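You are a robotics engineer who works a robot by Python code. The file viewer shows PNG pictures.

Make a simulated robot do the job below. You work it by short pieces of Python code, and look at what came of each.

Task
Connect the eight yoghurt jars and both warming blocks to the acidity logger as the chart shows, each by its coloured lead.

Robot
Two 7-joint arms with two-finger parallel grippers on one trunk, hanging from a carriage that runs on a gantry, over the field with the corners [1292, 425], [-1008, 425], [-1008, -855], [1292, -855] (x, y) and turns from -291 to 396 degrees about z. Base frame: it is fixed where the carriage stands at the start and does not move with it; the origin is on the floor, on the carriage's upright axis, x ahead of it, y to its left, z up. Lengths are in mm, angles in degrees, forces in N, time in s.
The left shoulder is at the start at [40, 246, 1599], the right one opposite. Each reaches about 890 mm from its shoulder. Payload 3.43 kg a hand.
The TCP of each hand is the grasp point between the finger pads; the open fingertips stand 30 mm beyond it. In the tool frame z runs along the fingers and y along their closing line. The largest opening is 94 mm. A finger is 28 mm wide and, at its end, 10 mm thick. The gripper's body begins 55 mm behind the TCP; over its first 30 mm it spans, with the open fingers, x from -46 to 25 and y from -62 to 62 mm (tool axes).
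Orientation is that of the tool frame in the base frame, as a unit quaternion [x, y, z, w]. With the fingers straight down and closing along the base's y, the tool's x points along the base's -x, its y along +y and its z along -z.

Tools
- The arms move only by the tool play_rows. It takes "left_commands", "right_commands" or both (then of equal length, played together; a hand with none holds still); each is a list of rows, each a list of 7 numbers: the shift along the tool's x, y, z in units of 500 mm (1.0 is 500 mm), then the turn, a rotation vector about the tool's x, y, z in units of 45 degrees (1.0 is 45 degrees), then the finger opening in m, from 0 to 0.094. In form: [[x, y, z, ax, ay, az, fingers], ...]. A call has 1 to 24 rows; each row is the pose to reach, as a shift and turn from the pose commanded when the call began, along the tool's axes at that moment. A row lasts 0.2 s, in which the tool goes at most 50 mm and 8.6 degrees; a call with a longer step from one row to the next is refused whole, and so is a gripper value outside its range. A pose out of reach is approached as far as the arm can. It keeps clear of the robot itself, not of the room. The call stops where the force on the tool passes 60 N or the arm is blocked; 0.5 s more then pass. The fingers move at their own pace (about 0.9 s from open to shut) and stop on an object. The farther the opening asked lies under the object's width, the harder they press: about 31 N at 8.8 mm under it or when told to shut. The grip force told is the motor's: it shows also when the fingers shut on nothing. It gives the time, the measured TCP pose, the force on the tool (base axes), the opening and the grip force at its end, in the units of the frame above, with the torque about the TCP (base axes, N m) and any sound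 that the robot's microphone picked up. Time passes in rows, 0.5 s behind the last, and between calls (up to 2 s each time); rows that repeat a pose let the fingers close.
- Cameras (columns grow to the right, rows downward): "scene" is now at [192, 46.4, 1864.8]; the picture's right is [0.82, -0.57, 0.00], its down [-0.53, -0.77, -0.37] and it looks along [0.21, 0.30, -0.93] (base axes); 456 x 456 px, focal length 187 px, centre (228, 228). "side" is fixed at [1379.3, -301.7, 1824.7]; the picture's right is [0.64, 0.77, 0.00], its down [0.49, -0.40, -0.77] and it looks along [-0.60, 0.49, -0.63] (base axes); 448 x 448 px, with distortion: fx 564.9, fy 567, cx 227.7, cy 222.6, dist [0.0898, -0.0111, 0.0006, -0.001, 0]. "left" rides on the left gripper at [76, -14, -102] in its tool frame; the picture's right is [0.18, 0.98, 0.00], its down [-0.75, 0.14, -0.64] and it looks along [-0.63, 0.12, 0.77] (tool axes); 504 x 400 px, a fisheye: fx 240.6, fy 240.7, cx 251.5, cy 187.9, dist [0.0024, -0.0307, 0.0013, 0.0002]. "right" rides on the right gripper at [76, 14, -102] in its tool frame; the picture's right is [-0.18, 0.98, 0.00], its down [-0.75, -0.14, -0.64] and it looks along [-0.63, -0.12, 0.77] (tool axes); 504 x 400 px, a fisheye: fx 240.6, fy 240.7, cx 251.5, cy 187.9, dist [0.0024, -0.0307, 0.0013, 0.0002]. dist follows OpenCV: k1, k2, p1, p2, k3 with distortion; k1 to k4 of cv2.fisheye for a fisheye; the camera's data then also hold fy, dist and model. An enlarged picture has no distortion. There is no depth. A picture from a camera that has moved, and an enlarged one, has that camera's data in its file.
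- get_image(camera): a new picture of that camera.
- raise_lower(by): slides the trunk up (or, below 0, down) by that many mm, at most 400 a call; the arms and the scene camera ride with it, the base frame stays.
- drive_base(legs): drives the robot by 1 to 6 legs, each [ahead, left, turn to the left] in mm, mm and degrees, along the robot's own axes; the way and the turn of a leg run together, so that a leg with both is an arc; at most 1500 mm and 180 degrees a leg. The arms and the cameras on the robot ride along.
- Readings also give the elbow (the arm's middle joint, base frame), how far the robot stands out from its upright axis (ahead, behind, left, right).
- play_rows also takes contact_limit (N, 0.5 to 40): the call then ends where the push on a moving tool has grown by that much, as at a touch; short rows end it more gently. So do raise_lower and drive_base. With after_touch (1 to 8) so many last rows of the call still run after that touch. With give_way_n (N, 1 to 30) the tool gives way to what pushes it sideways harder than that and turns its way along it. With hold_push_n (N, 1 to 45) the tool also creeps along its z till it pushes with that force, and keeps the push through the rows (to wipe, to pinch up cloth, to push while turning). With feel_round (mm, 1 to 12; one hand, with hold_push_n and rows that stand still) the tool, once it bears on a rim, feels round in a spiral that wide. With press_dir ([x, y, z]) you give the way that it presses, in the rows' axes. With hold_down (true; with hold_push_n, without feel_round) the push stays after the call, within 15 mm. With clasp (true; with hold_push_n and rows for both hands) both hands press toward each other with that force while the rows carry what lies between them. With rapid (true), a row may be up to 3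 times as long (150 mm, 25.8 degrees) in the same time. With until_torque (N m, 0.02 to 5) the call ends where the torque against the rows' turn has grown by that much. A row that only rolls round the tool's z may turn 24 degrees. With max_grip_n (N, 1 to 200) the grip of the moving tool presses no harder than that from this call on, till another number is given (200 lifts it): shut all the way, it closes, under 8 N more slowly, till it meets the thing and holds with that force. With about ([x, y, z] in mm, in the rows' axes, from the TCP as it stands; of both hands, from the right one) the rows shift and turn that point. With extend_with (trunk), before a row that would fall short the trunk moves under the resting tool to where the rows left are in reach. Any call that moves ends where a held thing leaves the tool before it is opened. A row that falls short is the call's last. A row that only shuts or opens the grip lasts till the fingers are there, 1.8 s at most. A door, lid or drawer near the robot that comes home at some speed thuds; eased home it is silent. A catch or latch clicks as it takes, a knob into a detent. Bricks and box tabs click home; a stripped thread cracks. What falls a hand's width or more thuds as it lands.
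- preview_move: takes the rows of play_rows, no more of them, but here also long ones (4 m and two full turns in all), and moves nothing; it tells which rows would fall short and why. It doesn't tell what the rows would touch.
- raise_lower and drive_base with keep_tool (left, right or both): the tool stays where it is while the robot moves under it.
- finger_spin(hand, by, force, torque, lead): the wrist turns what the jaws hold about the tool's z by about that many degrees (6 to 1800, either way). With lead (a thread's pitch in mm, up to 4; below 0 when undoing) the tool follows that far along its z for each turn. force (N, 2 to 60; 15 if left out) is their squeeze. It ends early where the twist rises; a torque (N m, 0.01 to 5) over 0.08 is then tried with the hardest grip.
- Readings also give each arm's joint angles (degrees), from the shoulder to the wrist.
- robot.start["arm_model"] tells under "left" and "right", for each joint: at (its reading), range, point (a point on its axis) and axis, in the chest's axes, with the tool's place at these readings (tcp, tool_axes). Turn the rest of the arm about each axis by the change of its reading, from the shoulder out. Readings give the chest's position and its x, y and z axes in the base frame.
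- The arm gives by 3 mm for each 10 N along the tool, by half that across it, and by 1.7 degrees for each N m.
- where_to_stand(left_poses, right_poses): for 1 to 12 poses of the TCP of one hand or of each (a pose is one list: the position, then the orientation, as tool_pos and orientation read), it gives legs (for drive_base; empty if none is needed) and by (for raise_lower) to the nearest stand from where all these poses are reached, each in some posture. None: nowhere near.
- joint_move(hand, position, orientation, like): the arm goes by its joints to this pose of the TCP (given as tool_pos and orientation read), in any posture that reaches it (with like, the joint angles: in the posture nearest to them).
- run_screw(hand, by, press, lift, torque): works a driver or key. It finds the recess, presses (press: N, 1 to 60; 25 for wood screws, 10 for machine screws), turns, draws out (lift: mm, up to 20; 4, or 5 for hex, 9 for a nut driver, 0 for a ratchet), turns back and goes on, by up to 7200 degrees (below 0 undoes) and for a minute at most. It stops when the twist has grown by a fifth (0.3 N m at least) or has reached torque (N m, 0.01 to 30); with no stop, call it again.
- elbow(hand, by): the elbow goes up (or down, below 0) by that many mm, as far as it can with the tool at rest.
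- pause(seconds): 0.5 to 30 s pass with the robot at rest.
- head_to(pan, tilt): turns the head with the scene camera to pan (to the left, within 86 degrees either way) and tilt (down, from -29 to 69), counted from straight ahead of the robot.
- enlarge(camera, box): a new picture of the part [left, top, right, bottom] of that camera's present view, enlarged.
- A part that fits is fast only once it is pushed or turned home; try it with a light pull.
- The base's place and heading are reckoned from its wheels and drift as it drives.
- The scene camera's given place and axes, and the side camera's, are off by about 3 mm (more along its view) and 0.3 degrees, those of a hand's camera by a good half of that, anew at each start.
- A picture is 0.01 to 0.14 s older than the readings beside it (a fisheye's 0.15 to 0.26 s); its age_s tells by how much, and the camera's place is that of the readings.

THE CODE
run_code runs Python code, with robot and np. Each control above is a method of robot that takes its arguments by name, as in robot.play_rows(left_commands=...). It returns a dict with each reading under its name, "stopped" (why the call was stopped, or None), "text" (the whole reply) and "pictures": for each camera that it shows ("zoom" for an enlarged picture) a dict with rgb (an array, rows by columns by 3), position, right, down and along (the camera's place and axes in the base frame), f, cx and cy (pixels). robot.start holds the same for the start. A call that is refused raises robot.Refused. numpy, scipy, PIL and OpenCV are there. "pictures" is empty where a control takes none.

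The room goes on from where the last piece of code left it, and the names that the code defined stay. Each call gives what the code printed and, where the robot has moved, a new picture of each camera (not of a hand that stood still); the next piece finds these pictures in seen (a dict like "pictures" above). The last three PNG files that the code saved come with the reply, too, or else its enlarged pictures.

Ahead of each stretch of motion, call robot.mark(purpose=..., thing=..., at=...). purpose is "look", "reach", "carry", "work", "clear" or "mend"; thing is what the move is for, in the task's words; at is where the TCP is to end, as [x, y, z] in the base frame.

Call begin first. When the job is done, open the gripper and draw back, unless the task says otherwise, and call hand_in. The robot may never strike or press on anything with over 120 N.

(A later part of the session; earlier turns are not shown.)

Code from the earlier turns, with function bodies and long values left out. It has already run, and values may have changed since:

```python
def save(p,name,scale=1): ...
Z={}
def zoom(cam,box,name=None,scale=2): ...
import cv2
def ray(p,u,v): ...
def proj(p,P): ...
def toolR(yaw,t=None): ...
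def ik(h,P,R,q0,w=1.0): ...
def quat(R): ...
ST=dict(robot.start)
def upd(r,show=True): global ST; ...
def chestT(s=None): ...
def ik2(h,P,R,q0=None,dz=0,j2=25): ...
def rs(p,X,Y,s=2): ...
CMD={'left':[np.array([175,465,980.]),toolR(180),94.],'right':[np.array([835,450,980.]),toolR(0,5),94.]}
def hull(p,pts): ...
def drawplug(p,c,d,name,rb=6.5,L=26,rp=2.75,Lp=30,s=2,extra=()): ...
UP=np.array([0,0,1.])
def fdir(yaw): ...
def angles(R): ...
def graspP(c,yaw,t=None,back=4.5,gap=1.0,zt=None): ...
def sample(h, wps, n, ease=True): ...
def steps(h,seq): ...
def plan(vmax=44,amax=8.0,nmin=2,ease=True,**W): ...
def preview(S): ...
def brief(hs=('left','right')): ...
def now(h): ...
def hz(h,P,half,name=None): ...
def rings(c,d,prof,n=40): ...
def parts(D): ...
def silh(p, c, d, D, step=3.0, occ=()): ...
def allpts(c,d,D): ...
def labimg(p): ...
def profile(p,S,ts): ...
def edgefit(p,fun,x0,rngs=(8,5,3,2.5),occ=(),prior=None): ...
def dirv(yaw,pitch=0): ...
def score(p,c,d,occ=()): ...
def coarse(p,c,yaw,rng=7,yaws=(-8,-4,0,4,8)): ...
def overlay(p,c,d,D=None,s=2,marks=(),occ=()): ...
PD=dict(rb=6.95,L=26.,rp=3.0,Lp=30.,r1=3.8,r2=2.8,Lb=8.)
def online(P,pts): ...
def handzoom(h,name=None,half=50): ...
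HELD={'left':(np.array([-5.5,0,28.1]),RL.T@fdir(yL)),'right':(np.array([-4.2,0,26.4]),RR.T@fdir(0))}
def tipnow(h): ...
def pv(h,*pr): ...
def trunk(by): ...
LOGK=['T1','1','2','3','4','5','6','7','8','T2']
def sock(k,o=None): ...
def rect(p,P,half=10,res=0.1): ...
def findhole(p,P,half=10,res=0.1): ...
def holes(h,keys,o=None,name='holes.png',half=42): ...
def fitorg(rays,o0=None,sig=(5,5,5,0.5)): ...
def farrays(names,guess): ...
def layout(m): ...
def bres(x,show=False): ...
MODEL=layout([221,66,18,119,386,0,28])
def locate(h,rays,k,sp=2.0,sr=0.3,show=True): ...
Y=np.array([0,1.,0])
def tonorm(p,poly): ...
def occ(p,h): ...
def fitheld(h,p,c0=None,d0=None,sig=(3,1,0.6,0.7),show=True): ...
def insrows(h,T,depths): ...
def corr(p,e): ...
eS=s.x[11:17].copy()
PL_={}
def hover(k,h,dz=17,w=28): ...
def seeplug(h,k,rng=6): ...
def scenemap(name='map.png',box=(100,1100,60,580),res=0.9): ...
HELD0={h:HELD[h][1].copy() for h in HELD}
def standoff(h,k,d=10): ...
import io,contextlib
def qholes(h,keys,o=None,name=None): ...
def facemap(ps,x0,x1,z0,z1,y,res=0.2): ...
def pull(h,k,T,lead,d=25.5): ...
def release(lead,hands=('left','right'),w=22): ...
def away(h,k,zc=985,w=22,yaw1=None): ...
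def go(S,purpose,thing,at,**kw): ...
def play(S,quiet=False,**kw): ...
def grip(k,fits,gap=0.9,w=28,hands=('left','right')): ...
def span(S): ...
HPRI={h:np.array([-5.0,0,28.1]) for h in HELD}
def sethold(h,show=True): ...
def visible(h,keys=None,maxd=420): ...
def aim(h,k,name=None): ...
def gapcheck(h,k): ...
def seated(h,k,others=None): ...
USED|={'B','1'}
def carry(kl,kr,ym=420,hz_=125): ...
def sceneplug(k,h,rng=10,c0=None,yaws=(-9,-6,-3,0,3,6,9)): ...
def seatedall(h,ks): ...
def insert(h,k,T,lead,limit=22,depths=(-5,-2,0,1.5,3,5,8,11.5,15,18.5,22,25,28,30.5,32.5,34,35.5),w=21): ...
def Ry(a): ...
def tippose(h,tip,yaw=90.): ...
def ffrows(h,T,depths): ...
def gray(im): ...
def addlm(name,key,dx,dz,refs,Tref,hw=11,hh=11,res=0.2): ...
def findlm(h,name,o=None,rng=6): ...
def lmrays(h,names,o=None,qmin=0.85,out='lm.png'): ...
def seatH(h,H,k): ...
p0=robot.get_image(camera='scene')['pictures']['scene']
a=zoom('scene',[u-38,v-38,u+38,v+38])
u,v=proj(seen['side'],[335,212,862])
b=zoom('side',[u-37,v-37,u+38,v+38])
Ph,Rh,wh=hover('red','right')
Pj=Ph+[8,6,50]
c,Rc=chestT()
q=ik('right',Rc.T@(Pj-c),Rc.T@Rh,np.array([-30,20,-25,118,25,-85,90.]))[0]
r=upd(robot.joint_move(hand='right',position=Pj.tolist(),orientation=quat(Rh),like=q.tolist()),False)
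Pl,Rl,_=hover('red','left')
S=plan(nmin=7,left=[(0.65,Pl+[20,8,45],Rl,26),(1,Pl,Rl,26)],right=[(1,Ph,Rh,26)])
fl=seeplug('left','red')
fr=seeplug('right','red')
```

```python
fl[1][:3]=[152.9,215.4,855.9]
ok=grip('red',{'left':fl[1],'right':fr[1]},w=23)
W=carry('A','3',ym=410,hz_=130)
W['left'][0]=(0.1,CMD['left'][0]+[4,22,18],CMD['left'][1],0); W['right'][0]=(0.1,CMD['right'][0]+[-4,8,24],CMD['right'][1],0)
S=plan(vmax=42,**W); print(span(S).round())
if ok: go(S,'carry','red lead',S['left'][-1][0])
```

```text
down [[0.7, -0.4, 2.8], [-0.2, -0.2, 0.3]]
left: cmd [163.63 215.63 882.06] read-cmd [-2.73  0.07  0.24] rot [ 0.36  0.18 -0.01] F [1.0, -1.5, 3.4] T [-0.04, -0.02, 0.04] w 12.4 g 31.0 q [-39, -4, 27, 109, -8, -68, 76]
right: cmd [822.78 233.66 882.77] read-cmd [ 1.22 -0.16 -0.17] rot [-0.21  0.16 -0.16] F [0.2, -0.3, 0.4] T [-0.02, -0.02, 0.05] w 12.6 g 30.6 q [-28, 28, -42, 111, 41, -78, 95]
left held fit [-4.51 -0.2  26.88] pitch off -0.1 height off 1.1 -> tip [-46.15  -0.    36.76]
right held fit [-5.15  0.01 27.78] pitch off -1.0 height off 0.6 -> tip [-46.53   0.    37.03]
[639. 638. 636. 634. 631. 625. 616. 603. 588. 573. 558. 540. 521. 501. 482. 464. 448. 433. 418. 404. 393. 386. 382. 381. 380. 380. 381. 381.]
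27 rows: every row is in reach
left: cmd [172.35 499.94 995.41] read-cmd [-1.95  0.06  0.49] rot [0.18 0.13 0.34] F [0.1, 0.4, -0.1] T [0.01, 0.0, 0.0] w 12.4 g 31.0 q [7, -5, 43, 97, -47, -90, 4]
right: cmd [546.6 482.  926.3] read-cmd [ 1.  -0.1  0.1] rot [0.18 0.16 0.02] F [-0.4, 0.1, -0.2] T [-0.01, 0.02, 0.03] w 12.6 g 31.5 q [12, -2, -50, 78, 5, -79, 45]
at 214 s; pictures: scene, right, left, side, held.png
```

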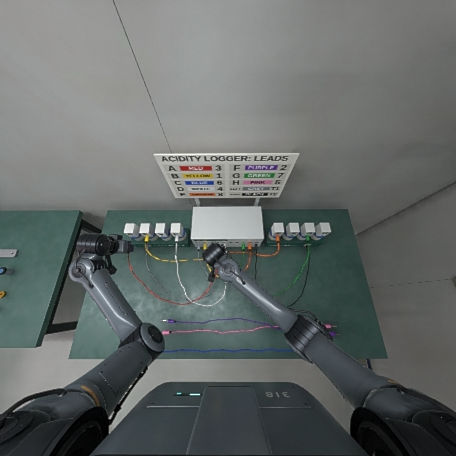

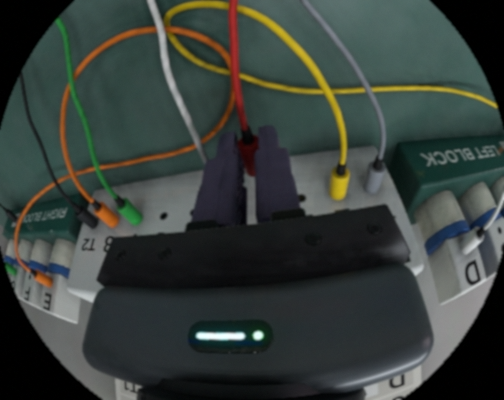

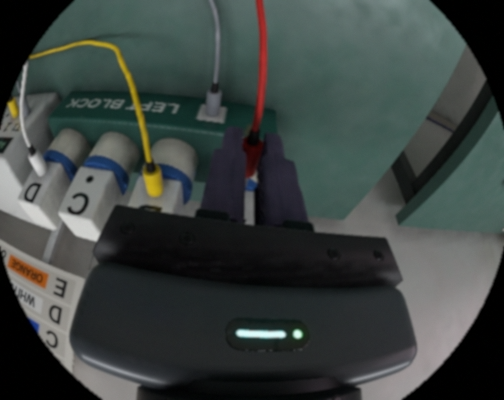

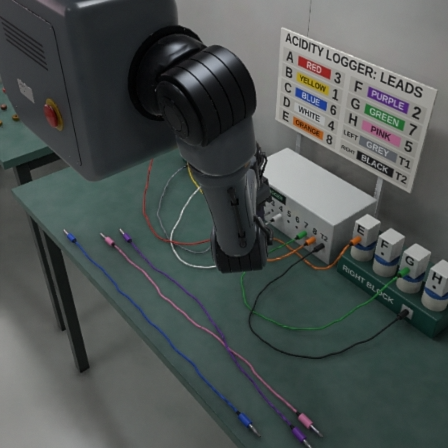

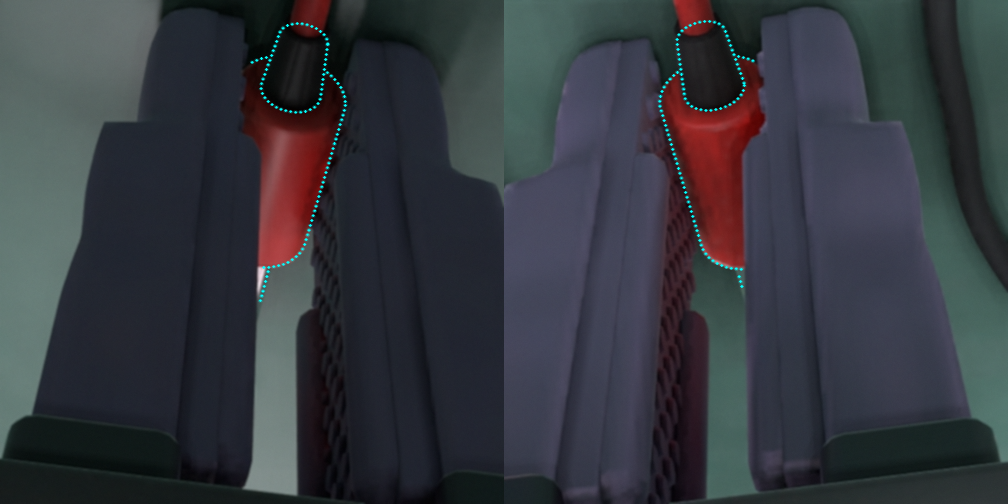

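```python
for k in LOGK+list('ABCDEFGHLR'): MODEL['p'+k]=MODEL[k]+[0,-12.7,0]; USED.add('p'+k)
def plugrays(h,ks,out=None):
    H={}; ims=[]
    for k in ks:
        c=sock('p'+k); p=hz(h,c,42); oc=[hull(p,rings(c,Y,[(13,3.6),(43,3.6)])).astype(np.float32)]
        x,q=edgefit(p,lambda x:(c+[x[0],0,x[1]],Y,PD),[0,0],rngs=(14,8,5,3,2.5),occ=oc)
        print('   plug',k,x,'q %.2f'%q); ims.append(cv2.resize(overlay(p,c+[x[0],0,x[1]],Y,s=1,occ=oc),(300,300),interpolation=cv2.INTER_AREA))
        if q>0.75: H['p'+k]=ray(p,*proj(p,c+[x[0],0,x[1]]))
    if out: save(np.hstack(ims),out)
    return H
rs_lb=corr(Z['s_lb'],eS); rs_log=corr(Z['s_log'],eS)
TLref=findhole(rs_lb,sock('L'))[0]
for i,dx in enumerate((48,75,110,140)): addlm(f'l{i}','L',dx,0,[rs_lb],TLref)
HPRI['left']=np.array([-5.2,0,27.4])
H=qholes('left',['C']); H.update(lmrays('left',['l0','l1','l2','l3'],out=None)); H.update(plugrays('left',['B','L','D'],'pl.png'))
TL=locate('left',H,'A'); im1=sethold('left'); print('   err',TL-tipnow('left'))
H=qholes('right',['2','5','6','C','F'],name='hr.png'); H.update(plugrays('right',['1','T1','7','8'],'pr.png'))
TR=locate('right',H,'3'); im2=sethold('right'); print('   err',TR-tipnow('right'))
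```

```text
l0 off [ 1.67  0.   -0.85] q 0.98
   l1 off [ 1.52  0.   -0.87] q 0.69
   l2 off [ 1.98  0.   -0.82] q 0.98
   l3 off [ 2.18  0.   -0.87] q 0.98
   plug B [ 1.9 -0.2] q 0.93
   plug L [ 2.07 -1.17] q 0.95
   plug D [ 2.55 -0.17] q 0.98
left A at [174.91 562.52 969.25] shift [ 1.56 -1.01  0.5 ] sd [0.2  0.43 0.37] rot [0.01 0.09 0.09] res {'C': 0.09, 'l0': 0.19, 'l2': 0.15, 'l3': 0.11, 'pB': 0.07, 'pL': 0.43, 'pD': 0.19}
left held fit [-5.05 -0.12 27.83] pitch off -0.6 height off -0.3 -> tip [-45.91  -0.    36.48]
   err [ 2.56 10.08 -0.03]
   plug 1 [-0.24  2.  ] q 0.85
   plug T1 [-0.01  1.76] q 0.85
   plug 7 [-2.09  1.98] q 0.88
   plug 8 [-2.16  1.93] q 0.89
right 3 at [546.63 545.96 900.6 ] shift [-0.67  1.35  0.85] sd [0.09 0.14 0.1 ] rot [-0.05  0.01  0.04] res {'2': 0.13, '6': 0.12, 'C': 0.12, 'F': 0.16, 'p1': 0.12, 'pT1': 0.06, 'p7': 0.09, 'p8': 0.1}
right held fit [-5.38 -0.02 28.42] pitch off -0.3 height off -0.2 -> tip [-46.32   0.    37.25]
   err [ 0.03 10.9   1.11]
at 214 s; pictures: pl.png, hr.png, pr.png
```

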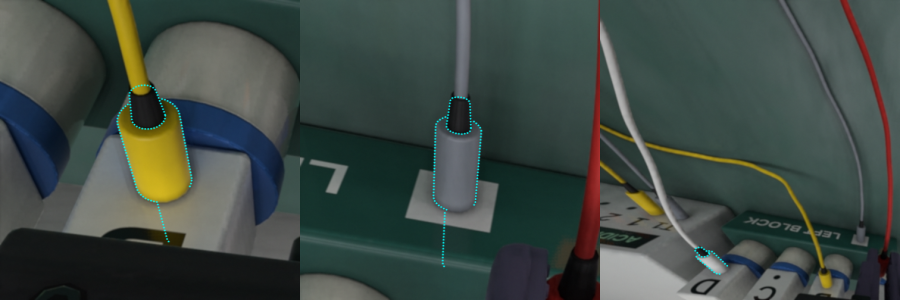

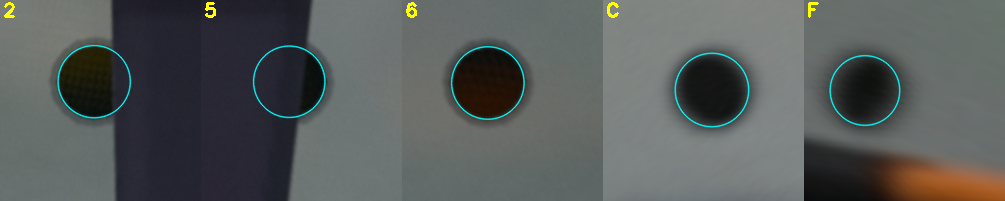

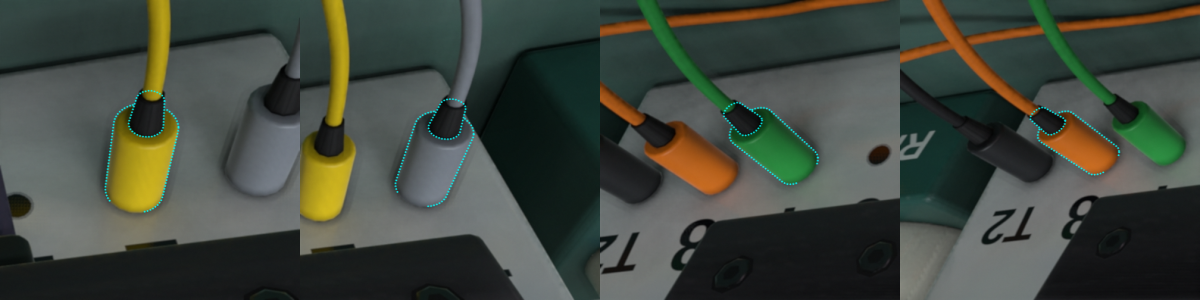

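```python
DEP2=(-7,-4.5,-2,0,1.5,3,5,8,11.5,15,18.5,22,25,28,30.5,32.5,34,35.5)
ok=insert('left','A',TL+0.2*UP,'red',depths=DEP2)
if ok: ok=insert('right','3',TR,'red',w=20)
brief(); HPRI['left']=np.array([-5.0,0,28.1]); scenemap()
```

```text
>> heard: snap
left A depth 35.5 F [0.5, -10.8, -1.1] snap True
   pull d 28.3 F [-1.2, 2.2, -4.2]
   open 20.5 [-0.4, -0.4, -0.5]
  >> heard: snap
right 3 depth 35.5 F [0.3, -13.1, 2.6] snap True
   pull d 27.2 F [-0.6, 2.5, -1.3]
   open 20.7 [0.5, -0.6, -0.7]
left: cmd [174.91 540.07 995.78] read-cmd [-3.21  0.63  1.42] rot [0.18 0.13 0.34] F [0.2, -0.3, 0.4] T [-0.02, 0.02, 0.0] w 20.5 g 0.1 q [10, 0, 36, 90, -43, -88, 7]
right: cmd [546.63 521.95 927.61] read-cmd [0.27 0.15 0.39] rot [0.09 0.07 0.09] F [0.5, -0.6, -0.7] T [0.02, -0.01, -0.03] w 20.7 g 0.0 q [16, -5, -46, 71, 3, -78, 43]
at 225 s; pictures: scene, right, left, side, map.png
```

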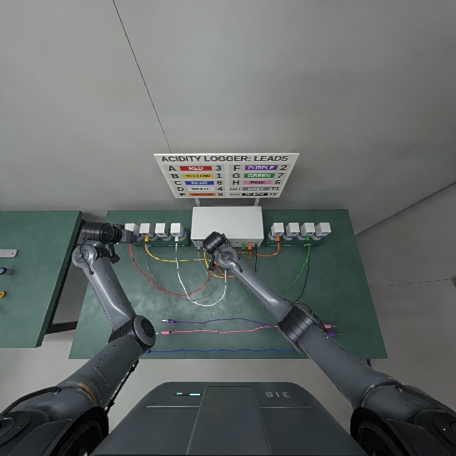

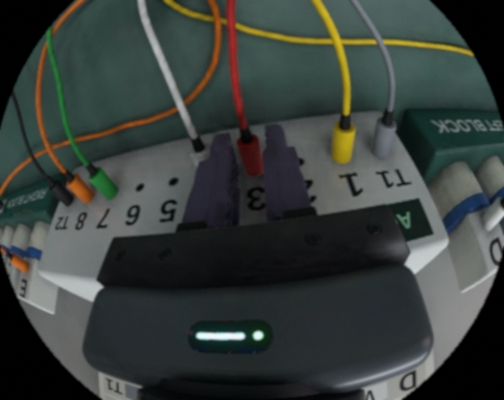

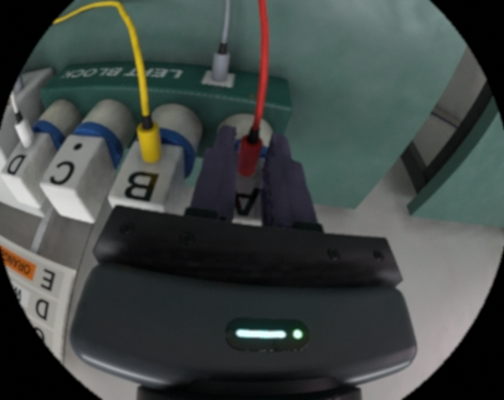

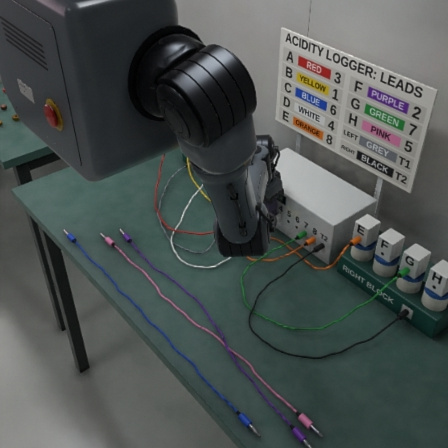

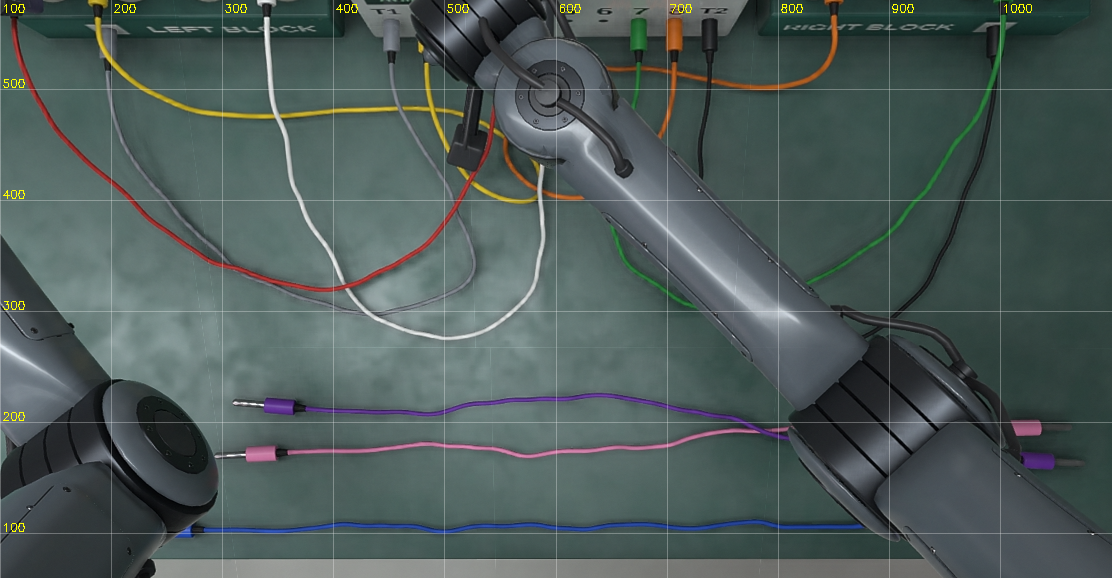

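```python
with contextlib.redirect_stdout(io.StringIO()):
    H=qholes('left',['C']); H.update(lmrays('left',['l0','l2','l3'],out=None)); H.update(plugrays('left',['B','L','D']))
    H2=qholes('right',['2','5','6','C','F']); H2.update(plugrays('right',['1','T1','7','8']))
save(np.hstack([seatH('left',H,'A'),seatH('right',H2,'3')]),'seat.png')
CMD['left'][0]=CMD['left'][0]+[-2.2,0.3,0.3]
PL_['purple','left']=np.array([349,215,172.5]); PL_['purple','right']=np.array([1022,164,-3.8])
S=plan(left=away('left','purple',zc=1010,w=21),right=away('right','purple',zc=995,w=20)); print(len(S['left']),preview(S))
for k in('purple','pink','blue'):
    for h in('left','right'): print(k,h,ik2(h,*hover(k,h,0)[:2])[0].round())
```

```text
A gap -0.43 side 0.58 q 0.81
3 gap -0.38 side -0.07 q 0.76
28 every row is in reach
purple left [-34.  28. -38. 113.  43. -73.  87.]
purple right [-53.  16.  14. 112. -19. -61. 114.]
pink left [-41.  27. -34. 115.  42. -70.  95.]
pink right [-50.  20.   9. 112. -18. -63. 114.]
blue left [-60.  33. -16. 117.  16. -58. 114.]
blue right [-58.  36. -19. 117.  16. -59. 117.]
at 225 s; pictures: scene, side, seat.png
```

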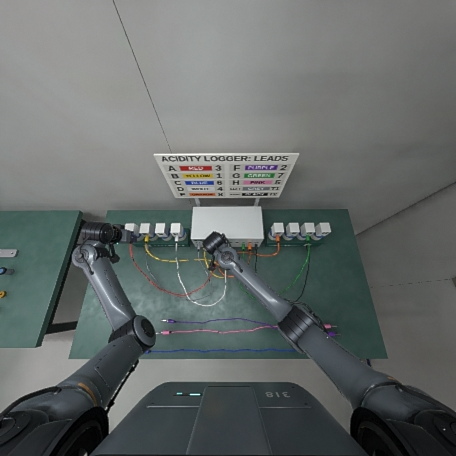

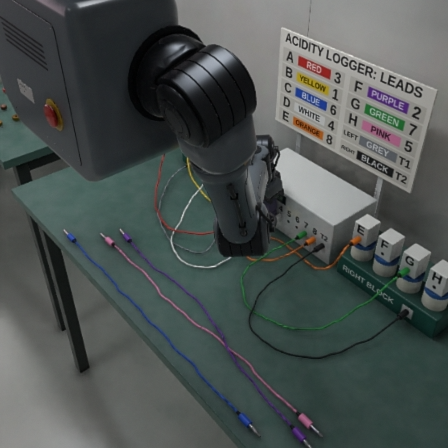

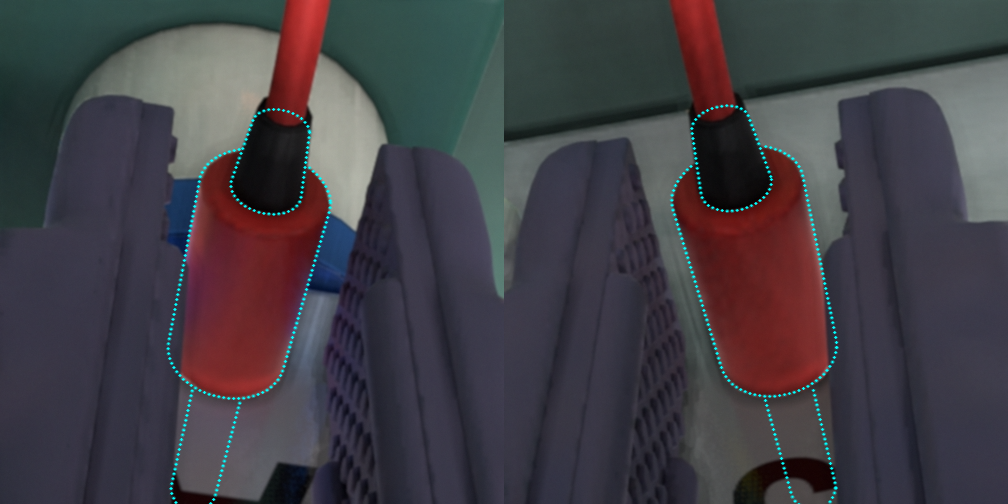

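```python
okm=go(S,'reach','purple lead',S['left'][-1][0])
```

```text
28 rows: every row is in reach
left: cmd [359.65 213.6  899.76] read-cmd [ 1.05  0.5  -0.46] rot [0.3  0.18 0.32] F [0.1, 0.0, 0.6] T [0.0, -0.01, 0.03] w 28.4 g 0.0 q [-24, 44, -43, 118, -12, -78, 151]
right: cmd [1011.29  164.71  899.76] read-cmd [ 0.91  0.69 -0.16] rot [-0.17  0.29 -0.02] F [0.5, 0.4, -0.1] T [-0.03, -0.01, -0.03] w 28.8 g 0.0 q [-46, -10, 29, 116, -6, -66, 72]
at 232 s; pictures: scene, right, left, side
```

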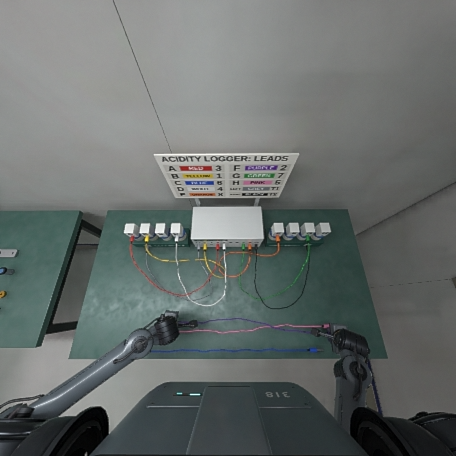

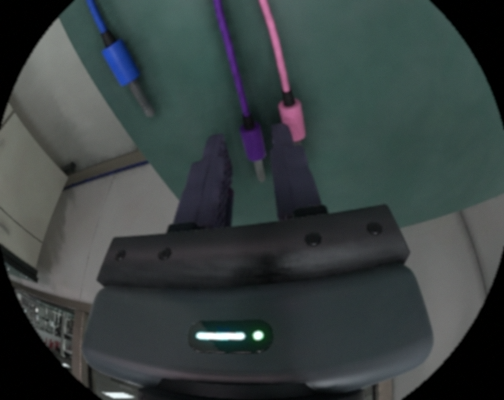

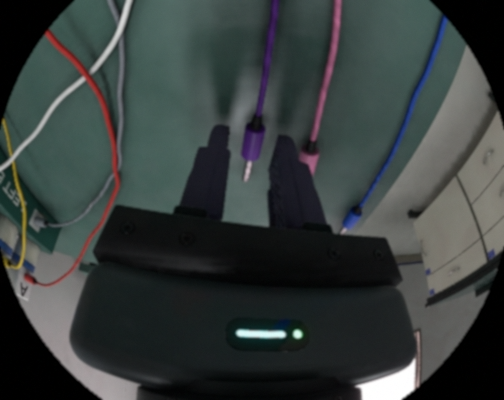

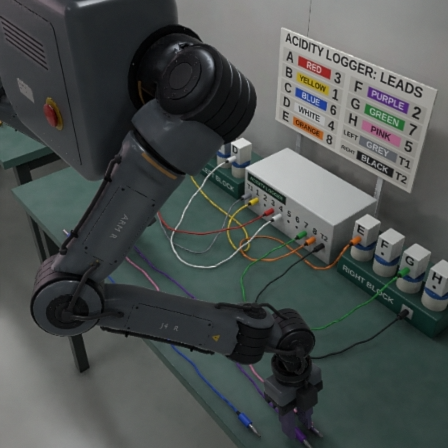

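```python
if okm:
    fl=seeplug('left','purple'); fr=seeplug('right','purple'); save(np.hstack([fl[2],fr[2]]),'fit.png')
```

```text
left purple fixed z [347.87 212.92 174.43] 0.79 free z [347.92 212.92 856.55 174.44] 0.79
right purple fixed z [1024.49  164.56   -3.7 ] 0.91 free z [1023.78  164.69  857.34   -3.75] 0.97
at 232 s; pictures: fit.png
```

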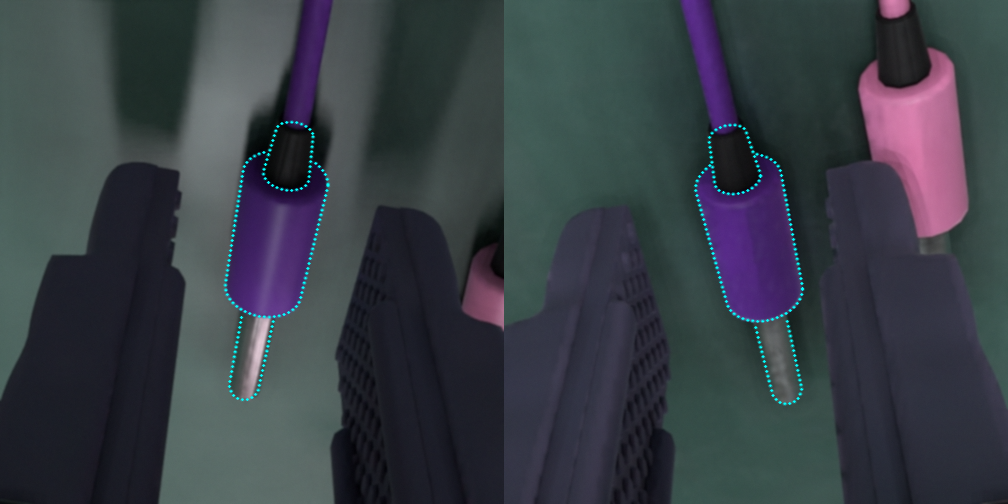

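```python
def grip(k,fits,gap=0.9,w=28,hands=('left','right'),narrow=False):
    W={}
    for h in hands:
        x=fits[h]; P=graspP(x[:2],x[3],gap=gap,zt=x[2]-7); R=toolR(x[3])
        W[h]=([(CMD[h][0],CMD[h][1],w)] if narrow else [])+[(P+dz*UP,R,w) for dz in ((14,) if narrow else ())+(10,4,1,0)]
        HELD0[h]=R.T@fdir(x[3]); HELD[h]=(R.T@(x[:3]-P)+[0,0,0.3],HELD0[h])
    robot.mark(purpose='reach',thing=k+' lead',at=W[hands[0]][-1][0].tolist())
    play(W,quiet=True); print('down',[ST[h+'_force'] for h in hands])
    if any(np.linalg.norm(ST[h+'_force'])>6 for h in hands): brief(); return False
    for h in hands: HPRI[h]=np.array([-5.0,0,28.1]) if ST[h+'_force'][2]<1.8 else np.array([-5.2,0,27.4])
    play({h:[(CMD[h][0],CMD[h][1],0)] for h in hands})
    ims=[sethold(h) for h in hands]; save(np.hstack(ims),'held.png')
    return all(11<ST[h+'_width']<13.6 for h in hands)
fl[1][:3]=[347.6,212.9,856.2]; fr[1][:3]=[1024.2,164.6,856.8]
ok=grip('purple',{'left':fl[1],'right':fr[1]},w=21,narrow=True)
S=plan(vmax=42,**carry('2','F',ym=405,hz_=125)); print(span(S).round())
okm=ok and go(S,'carry','purple lead',S['left'][-1][0])
```

```text
down [[0.2, -0.6, 3.4], [0.1, 0.3, -0.2]]
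left: cmd [358.29 211.86 882.36] read-cmd [ 1.51 -1.16  0.64] rot [0.12 0.07 0.12] F [0.0, -1.5, 3.3] T [-0.05, -0.05, -0.03] w 12.8 g 31.1 q [-25, 43, -44, 115, -6, -76, 148]
right: cmd [1013.49  165.3   882.96] read-cmd [ 1.01 -0.   -1.16] rot [-0.15  0.29 -0.19] F [-0.2, -0.7, 1.1] T [0.0, -0.01, 0.01] w 12.7 g 31.0 q [-44, -9, 28, 112, -5, -64, 72]
left held fit [-3.8  -0.33 25.41] pitch off -0.1 height off 1.7 -> tip [-45.77  -0.    35.73]
right held fit [-5.02  0.16 26.79] pitch off -1.1 height off 1.5 -> tip [-46.95  -0.    36.77]
[637. 636. 634. 632. 628. 622. 612. 598. 583. 568. 551. 533. 513. 493. 473. 455. 438. 423. 408. 393. 382. 374. 370. 369. 369. 369. 369. 369.]
27 rows: every row is in reach
left: cmd [516.3  481.68 925.48] read-cmd [ 0.4   0.62 -1.18] rot [ 0.18 -0.    0.  ] F [0.3, 0.4, -0.3] T [0.01, 0.01, 0.03] w 12.8 g 30.8 q [7, 13, -35, 91, -36, -77, 72]
right: cmd [878.64 498.83 994.96] read-cmd [1.16 0.47 0.04] rot [ 0.02 -0.16 -0.02] F [0.1, -1.3, -0.4] T [0.01, 0.04, 0.03] w 12.7 g 30.8 q [-4, -4, 14, 106, -33, -89, 18]
at 241 s; pictures: scene, right, left, side, held.png
```

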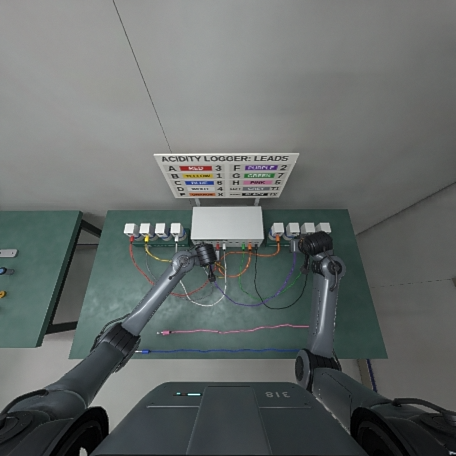

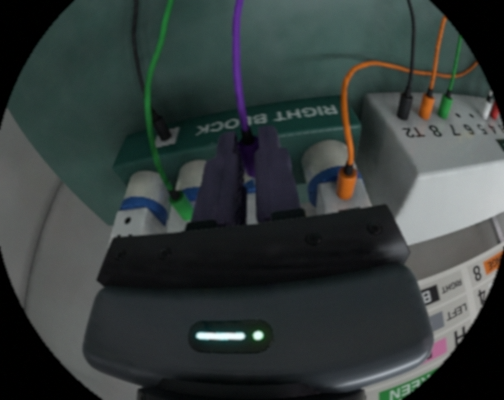

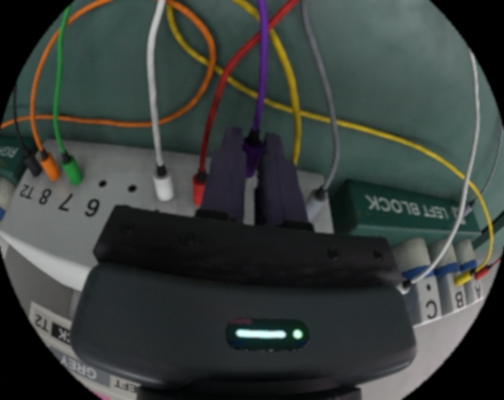

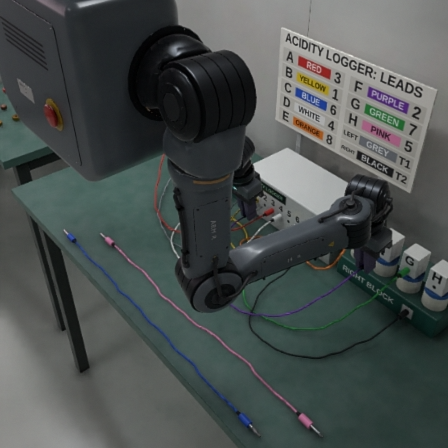

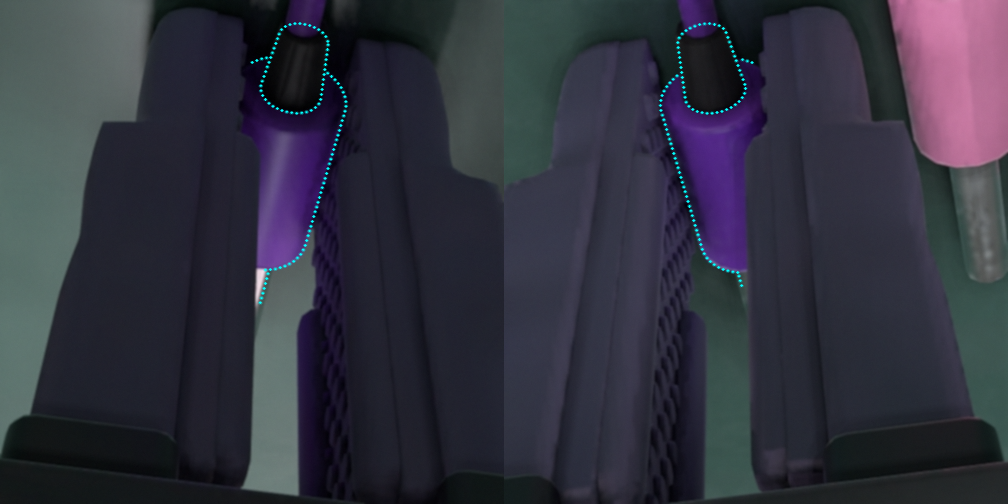

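```python
H=qholes('left',['5','6','C'],name='hl.png'); H.update(lmrays('left',['l3','l2'],out=None)); H.update(plugrays('left',['3','4','7','8','D'],'pl.png'))
TL=locate('left',H,'2'); im1=sethold('left'); print('   err',TL-tipnow('left'))
H=qholes('right',['H','6','5']); H.update(lmrays('right',['r1','r2','r3','r4','r5'],out=None)); H.update(plugrays('right',['E','T2','8','7'],'pr.png'))
TR=locate('right',H,'F'); im2=sethold('right'); print('   err',TR-tipnow('right'))
```

```text
l3 off [-1.61  0.   -0.29] q 0.99
   l2 off [-1.85  0.   -0.5 ] q 0.99
   plug 3 [-1.48  1.28] q 0.87
   plug 4 [-1.44  1.35] q 0.97
   plug 7 [-2.33  1.71] q 0.93
   plug 8 [-2.47  1.91] q 0.90
   plug D [-1.17  0.1 ] q 0.95
left 2 at [515.98 545.15 900.24] shift [-1.32  0.46  0.49] sd [0.11 0.11 0.09] rot [-0.29 -0.18  0.21] res {'5': 0.07, '6': 0.1, 'C': 0.07, 'l3': 0.04, 'l2': 0.07, 'p3': 0.22, 'p4': 0.1, 'p7': 0.13, 'p8': 0.03, 'pD': 0.08}
left held fit [-5.06 -0.13 27.5 ] pitch off -0.8 height off 0.0 -> tip [-46.14  -0.    36.39]
   err [-0.32 10.76  0.76]
   r1 off [-1.76  0.    3.31] q 0.99
   r2 off [-1.46  0.    3.39] q 0.92
   r3 off [-1.21  0.    3.42] q 1.00
   r4 off [-0.81  0.    3.42] q 0.99
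   r5 off [-0.44  0.    3.71] q 0.99
   plug E [-0.02  2.36] q 0.76
   plug T2 [0.11 2.86] q 0.77
   plug 8 [0.69 3.36] q 0.94
   plug 7 [1.02 3.41] q 0.98
right F at [878.59 563.29 969.78] shift [-0.75  1.49  1.03] sd [0.14 0.21 0.15] rot [0.14 0.22 0.12] res {'H': 0.11, 'r1': 0.12, 'r2': 0.1, 'r3': 0.12, 'r4': 0.0, 'r5': 0.16, 'pE': 0.22, 'pT2': 0.32, 'p8': 0.02, 'p7': 0.09}
right held fit [-5.46  0.04 27.76] pitch off -0.4 height off 0.5 -> tip [-46.78  -0.    37.1 ]
   err [-0.05 10.98  1.38]
at 241 s; pictures: hl.png, pl.png, pr.png
```

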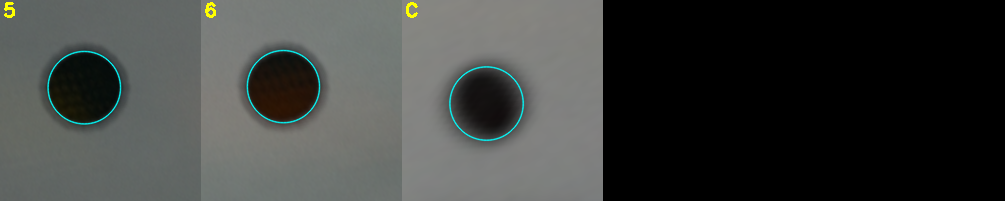

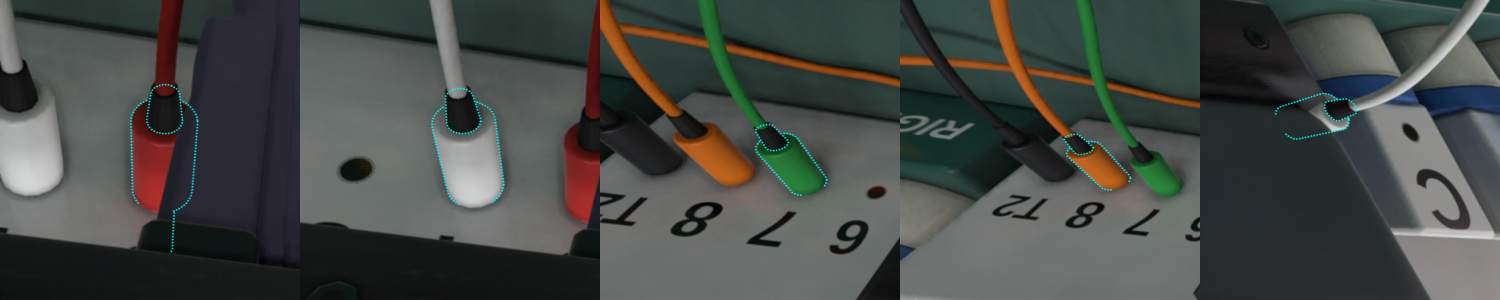

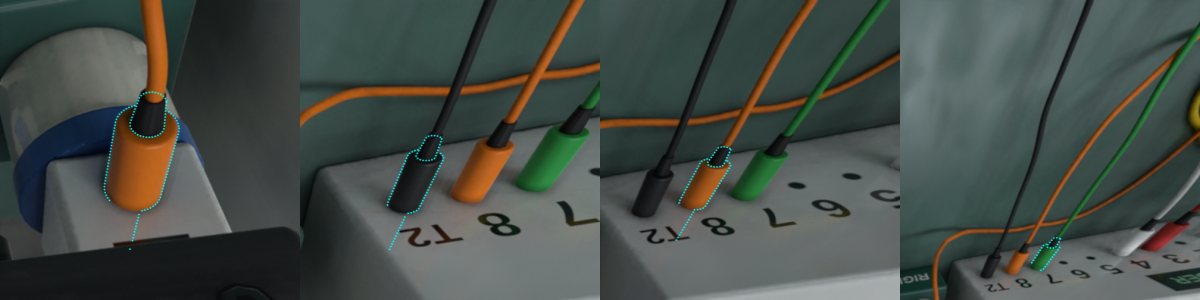

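```python
ok=insert('left','2',TL,'purple',w=19.5)
if ok: ok=insert('right','F',TR-0.2*UP,'purple')
brief(); scenemap()
```

```text
>> heard: snap
left 2 depth 35.5 F [1.7, -12.6, 4.0] snap True
   pull d 27.5 F [2.1, 2.0, -0.9]
   open 19.9 [0.4, -0.1, 0.6]
  >> heard: snap
right F depth 35.5 F [-1.8, -11.8, 3.4] snap True
   pull d 27.8 F [0.8, 1.1, -1.7]
   pull d 26.9 F [-0.1, 4.5, -1.5]
   open 20.5 [-0.2, -0.1, -0.1]
left: cmd [515.98 521.57 926.44] read-cmd [0.02 0.33 0.26] rot [ 0.18  0.02 -0.16] F [-0.2, -0.3, 0.6] T [0.05, 0.01, -0.04] w 19.9 g 0.0 q [12, 10, -33, 84, -37, -76, 69]
right: cmd [878.59 539.25 996.34] read-cmd [-0.49 -0.25 -0.54] rot [ 0.01 -0.17  0.06] F [-0.2, -0.1, -0.1] T [-0.01, 0.02, -0.01] w 20.5 g 0.0 q [2, -1, 12, 99, -31, -89, 19]
at 252 s; pictures: scene, right, left, side, map.png
```

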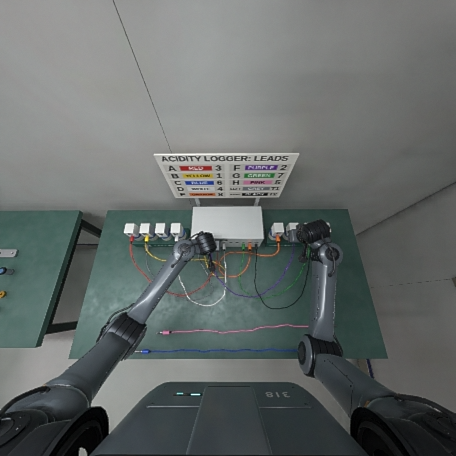

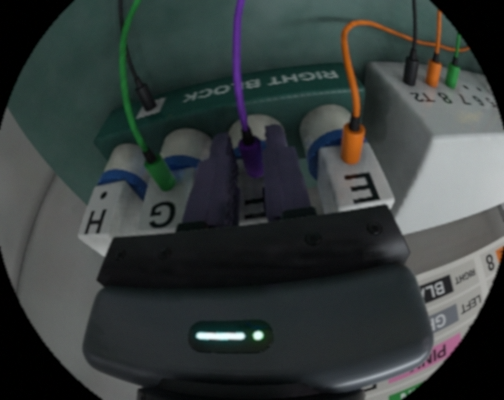

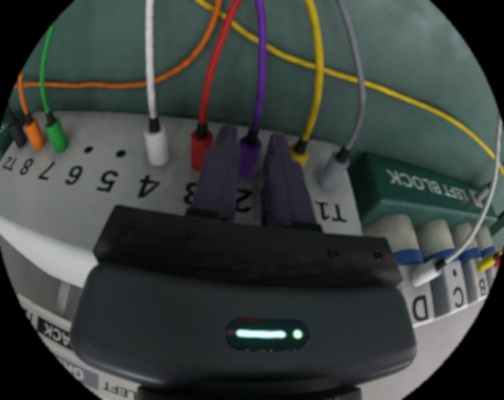

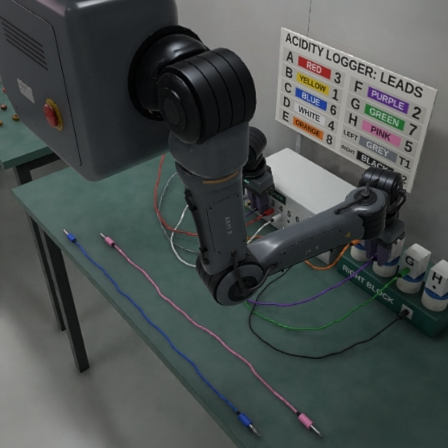

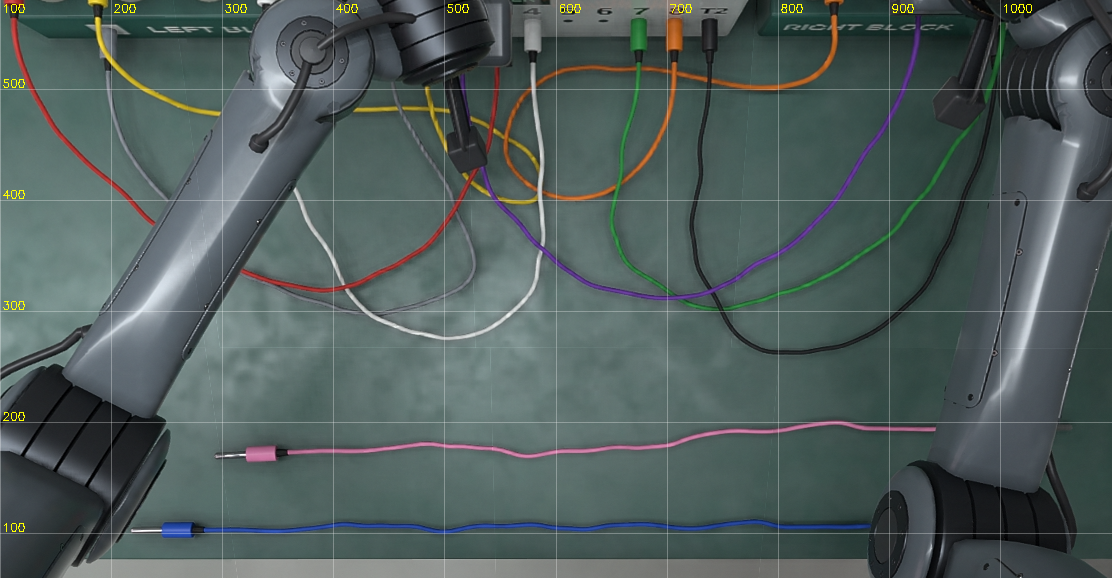

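```python
with contextlib.redirect_stdout(io.StringIO()):
    H=qholes('left',['5','6','C']); H.update(lmrays('left',['l3','l2'],out=None)); H.update(plugrays('left',['4','7','8']))
    H2=qholes('right',['H']); H2.update(lmrays('right',['r1','r2','r3','r4','r5'],out=None)); H2.update(plugrays('right',['8','7']))
save(np.hstack([seatH('left',H,'2'),seatH('right',H2,'F'),seatH('right',H2,'G')]),'seat.png')
PL_['pink','left']=np.array([333,172,182.]); PL_['pink','right']=np.array([1011.5,194.5,1.])
S=plan(left=away('left','pink',zc=995,w=19.5),right=away('right','pink',zc=1010,w=21))
okm=go(S,'reach','pink lead',S['left'][-1][0])
```

```text
2 gap -0.22 side 0.04 q 0.71
F gap -0.43 side -0.04 q 0.69
G gap -0.60 side -0.14 q 0.87
27 rows: every row is in reach
left: cmd [343.73 172.37 899.76] read-cmd [ 0.17 -0.97 -2.16] rot [ 0.41  0.41 -0.2 ] F [0.5, 1.7, -1.0] T [-0.02, -0.01, -0.02] w 27.5 g 0.0 q [-30, 47, -46, 119, 8, -76, 146]
right: cmd [1000.76  194.31  899.76] read-cmd [-0.66 -1.21  0.34] rot [0.1  0.07 0.28] F [-0.2, 0.4, 0.3] T [-0.02, -0.04, -0.01] w 27.7 g 0.1 q [-47, -1, 21, 116, -7, -67, 80]
at 259 s; pictures: scene, right, left, side, seat.png
```

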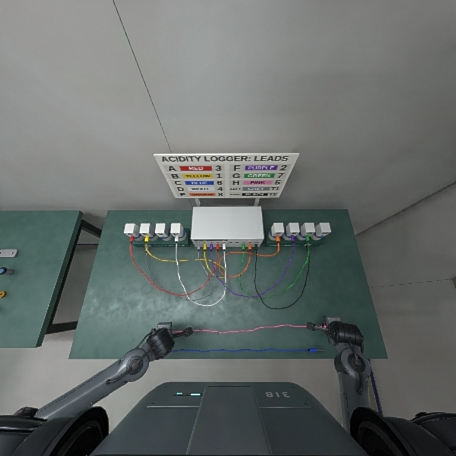

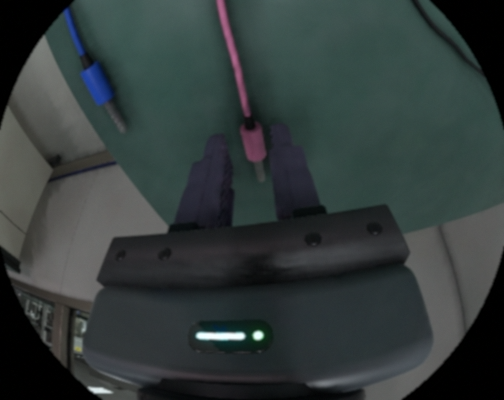

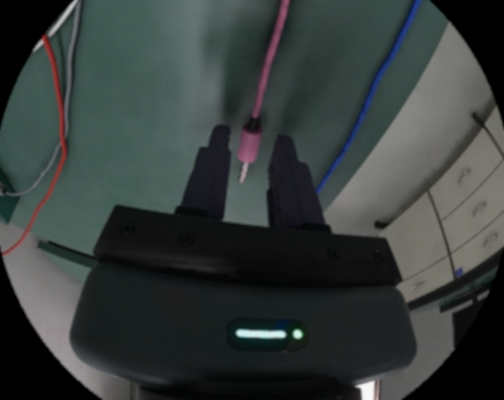

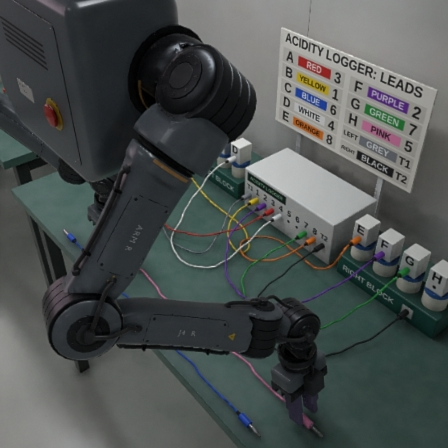

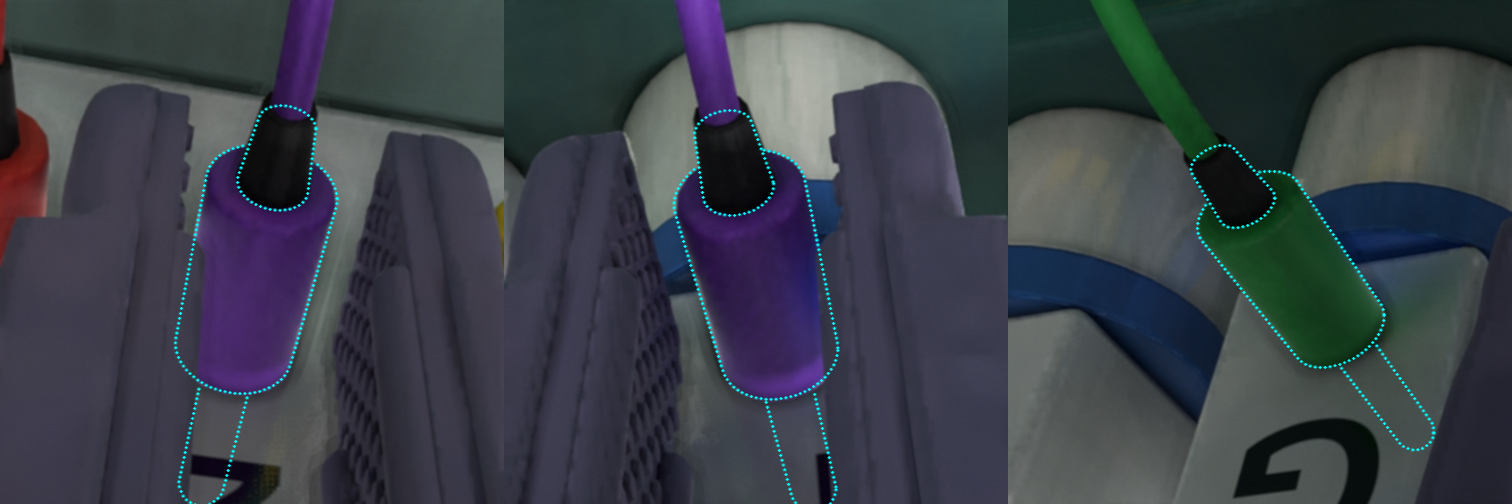

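```python
if okm:
    fl=seeplug('left','pink'); fr=seeplug('right','pink'); save(np.hstack([fl[2],fr[2]]),'fit.png')
```

```text
left pink fixed z [330.53 171.73 182.69] 0.71 free z [331.91 171.95 858.12 182.84] 0.84
right pink fixed z [1014.18  195.55    0.38] 0.92 free z [1013.23  195.64  857.58    0.33] 0.97
at 259 s; pictures: fit.png
```

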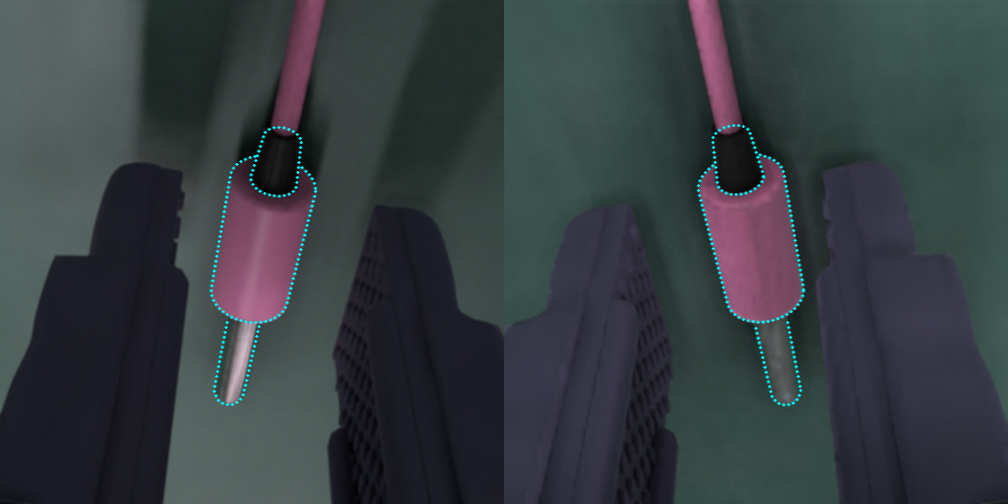

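```python
fl[1][:3]=[331.7,171.9,857.8]; fr[1][:3]=[1013.4,195.6,857.3]
ok=grip('pink',{'left':fl[1],'right':fr[1]},w=25)
S=plan(vmax=42,**carry('5','H',ym=405,hz_=125)); print(span(S).round())
okm=ok and go(S,'carry','pink lead',S['left'][-1][0])
```

```text
down [[-0.2, -0.9, 0.5], [0.4, -0.1, -0.2]]
left: cmd [342.42 172.43 883.96] read-cmd [ 0.58  1.27 -0.66] rot [0.44 0.07 0.23] F [0.2, 0.3, -0.4] T [0.03, -0.04, -0.03] w 12.4 g 30.9 q [-30, 46, -45, 117, 4, -74, 149]
right: cmd [1002.66  195.54  883.46] read-cmd [ 0.04 -0.64 -0.06] rot [-0.02  0.07 -0.1 ] F [0.0, 0.1, 0.3] T [0.0, 0.0, -0.03] w 12.6 g 30.7 q [-45, -1, 20, 113, -5, -66, 80]
left held fit [-5.04 -0.12 27.62] pitch off -0.5 height off 0.6 -> tip [-46.41  -0.    37.  ]
right held fit [-4.78  0.   28.28] pitch off -0.9 height off -0.0 -> tip [-45.83   0.    37.09]
[640. 639. 637. 634. 632. 627. 619. 607. 593. 579. 565. 549. 532. 515. 499. 483. 470. 456. 443. 431. 421. 415. 411. 411. 410. 410. 410. 411.]
27 rows: every row is in reach
left: cmd [606.3  480.58 926.59] read-cmd [ 0.7   0.52 -0.69] rot [0.34 0.31 0.2 ] F [0.2, -0.2, 0.1] T [-0.01, -0.01, 0.01] w 12.4 g 30.8 q [14, 6, -47, 83, -28, -78, 75]
right: cmd [1010.64  499.53  995.5 ] read-cmd [-0.04  0.07 -0.  ] rot [ 0.01  0.01 -0.08] F [-0.4, -0.2, -0.7] T [-0.02, 0.01, 0.02] w 12.6 g 30.2 q [6, -5, 41, 98, -47, -90, 6]
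at 267 s; pictures: scene, right, left, side, held.png
```

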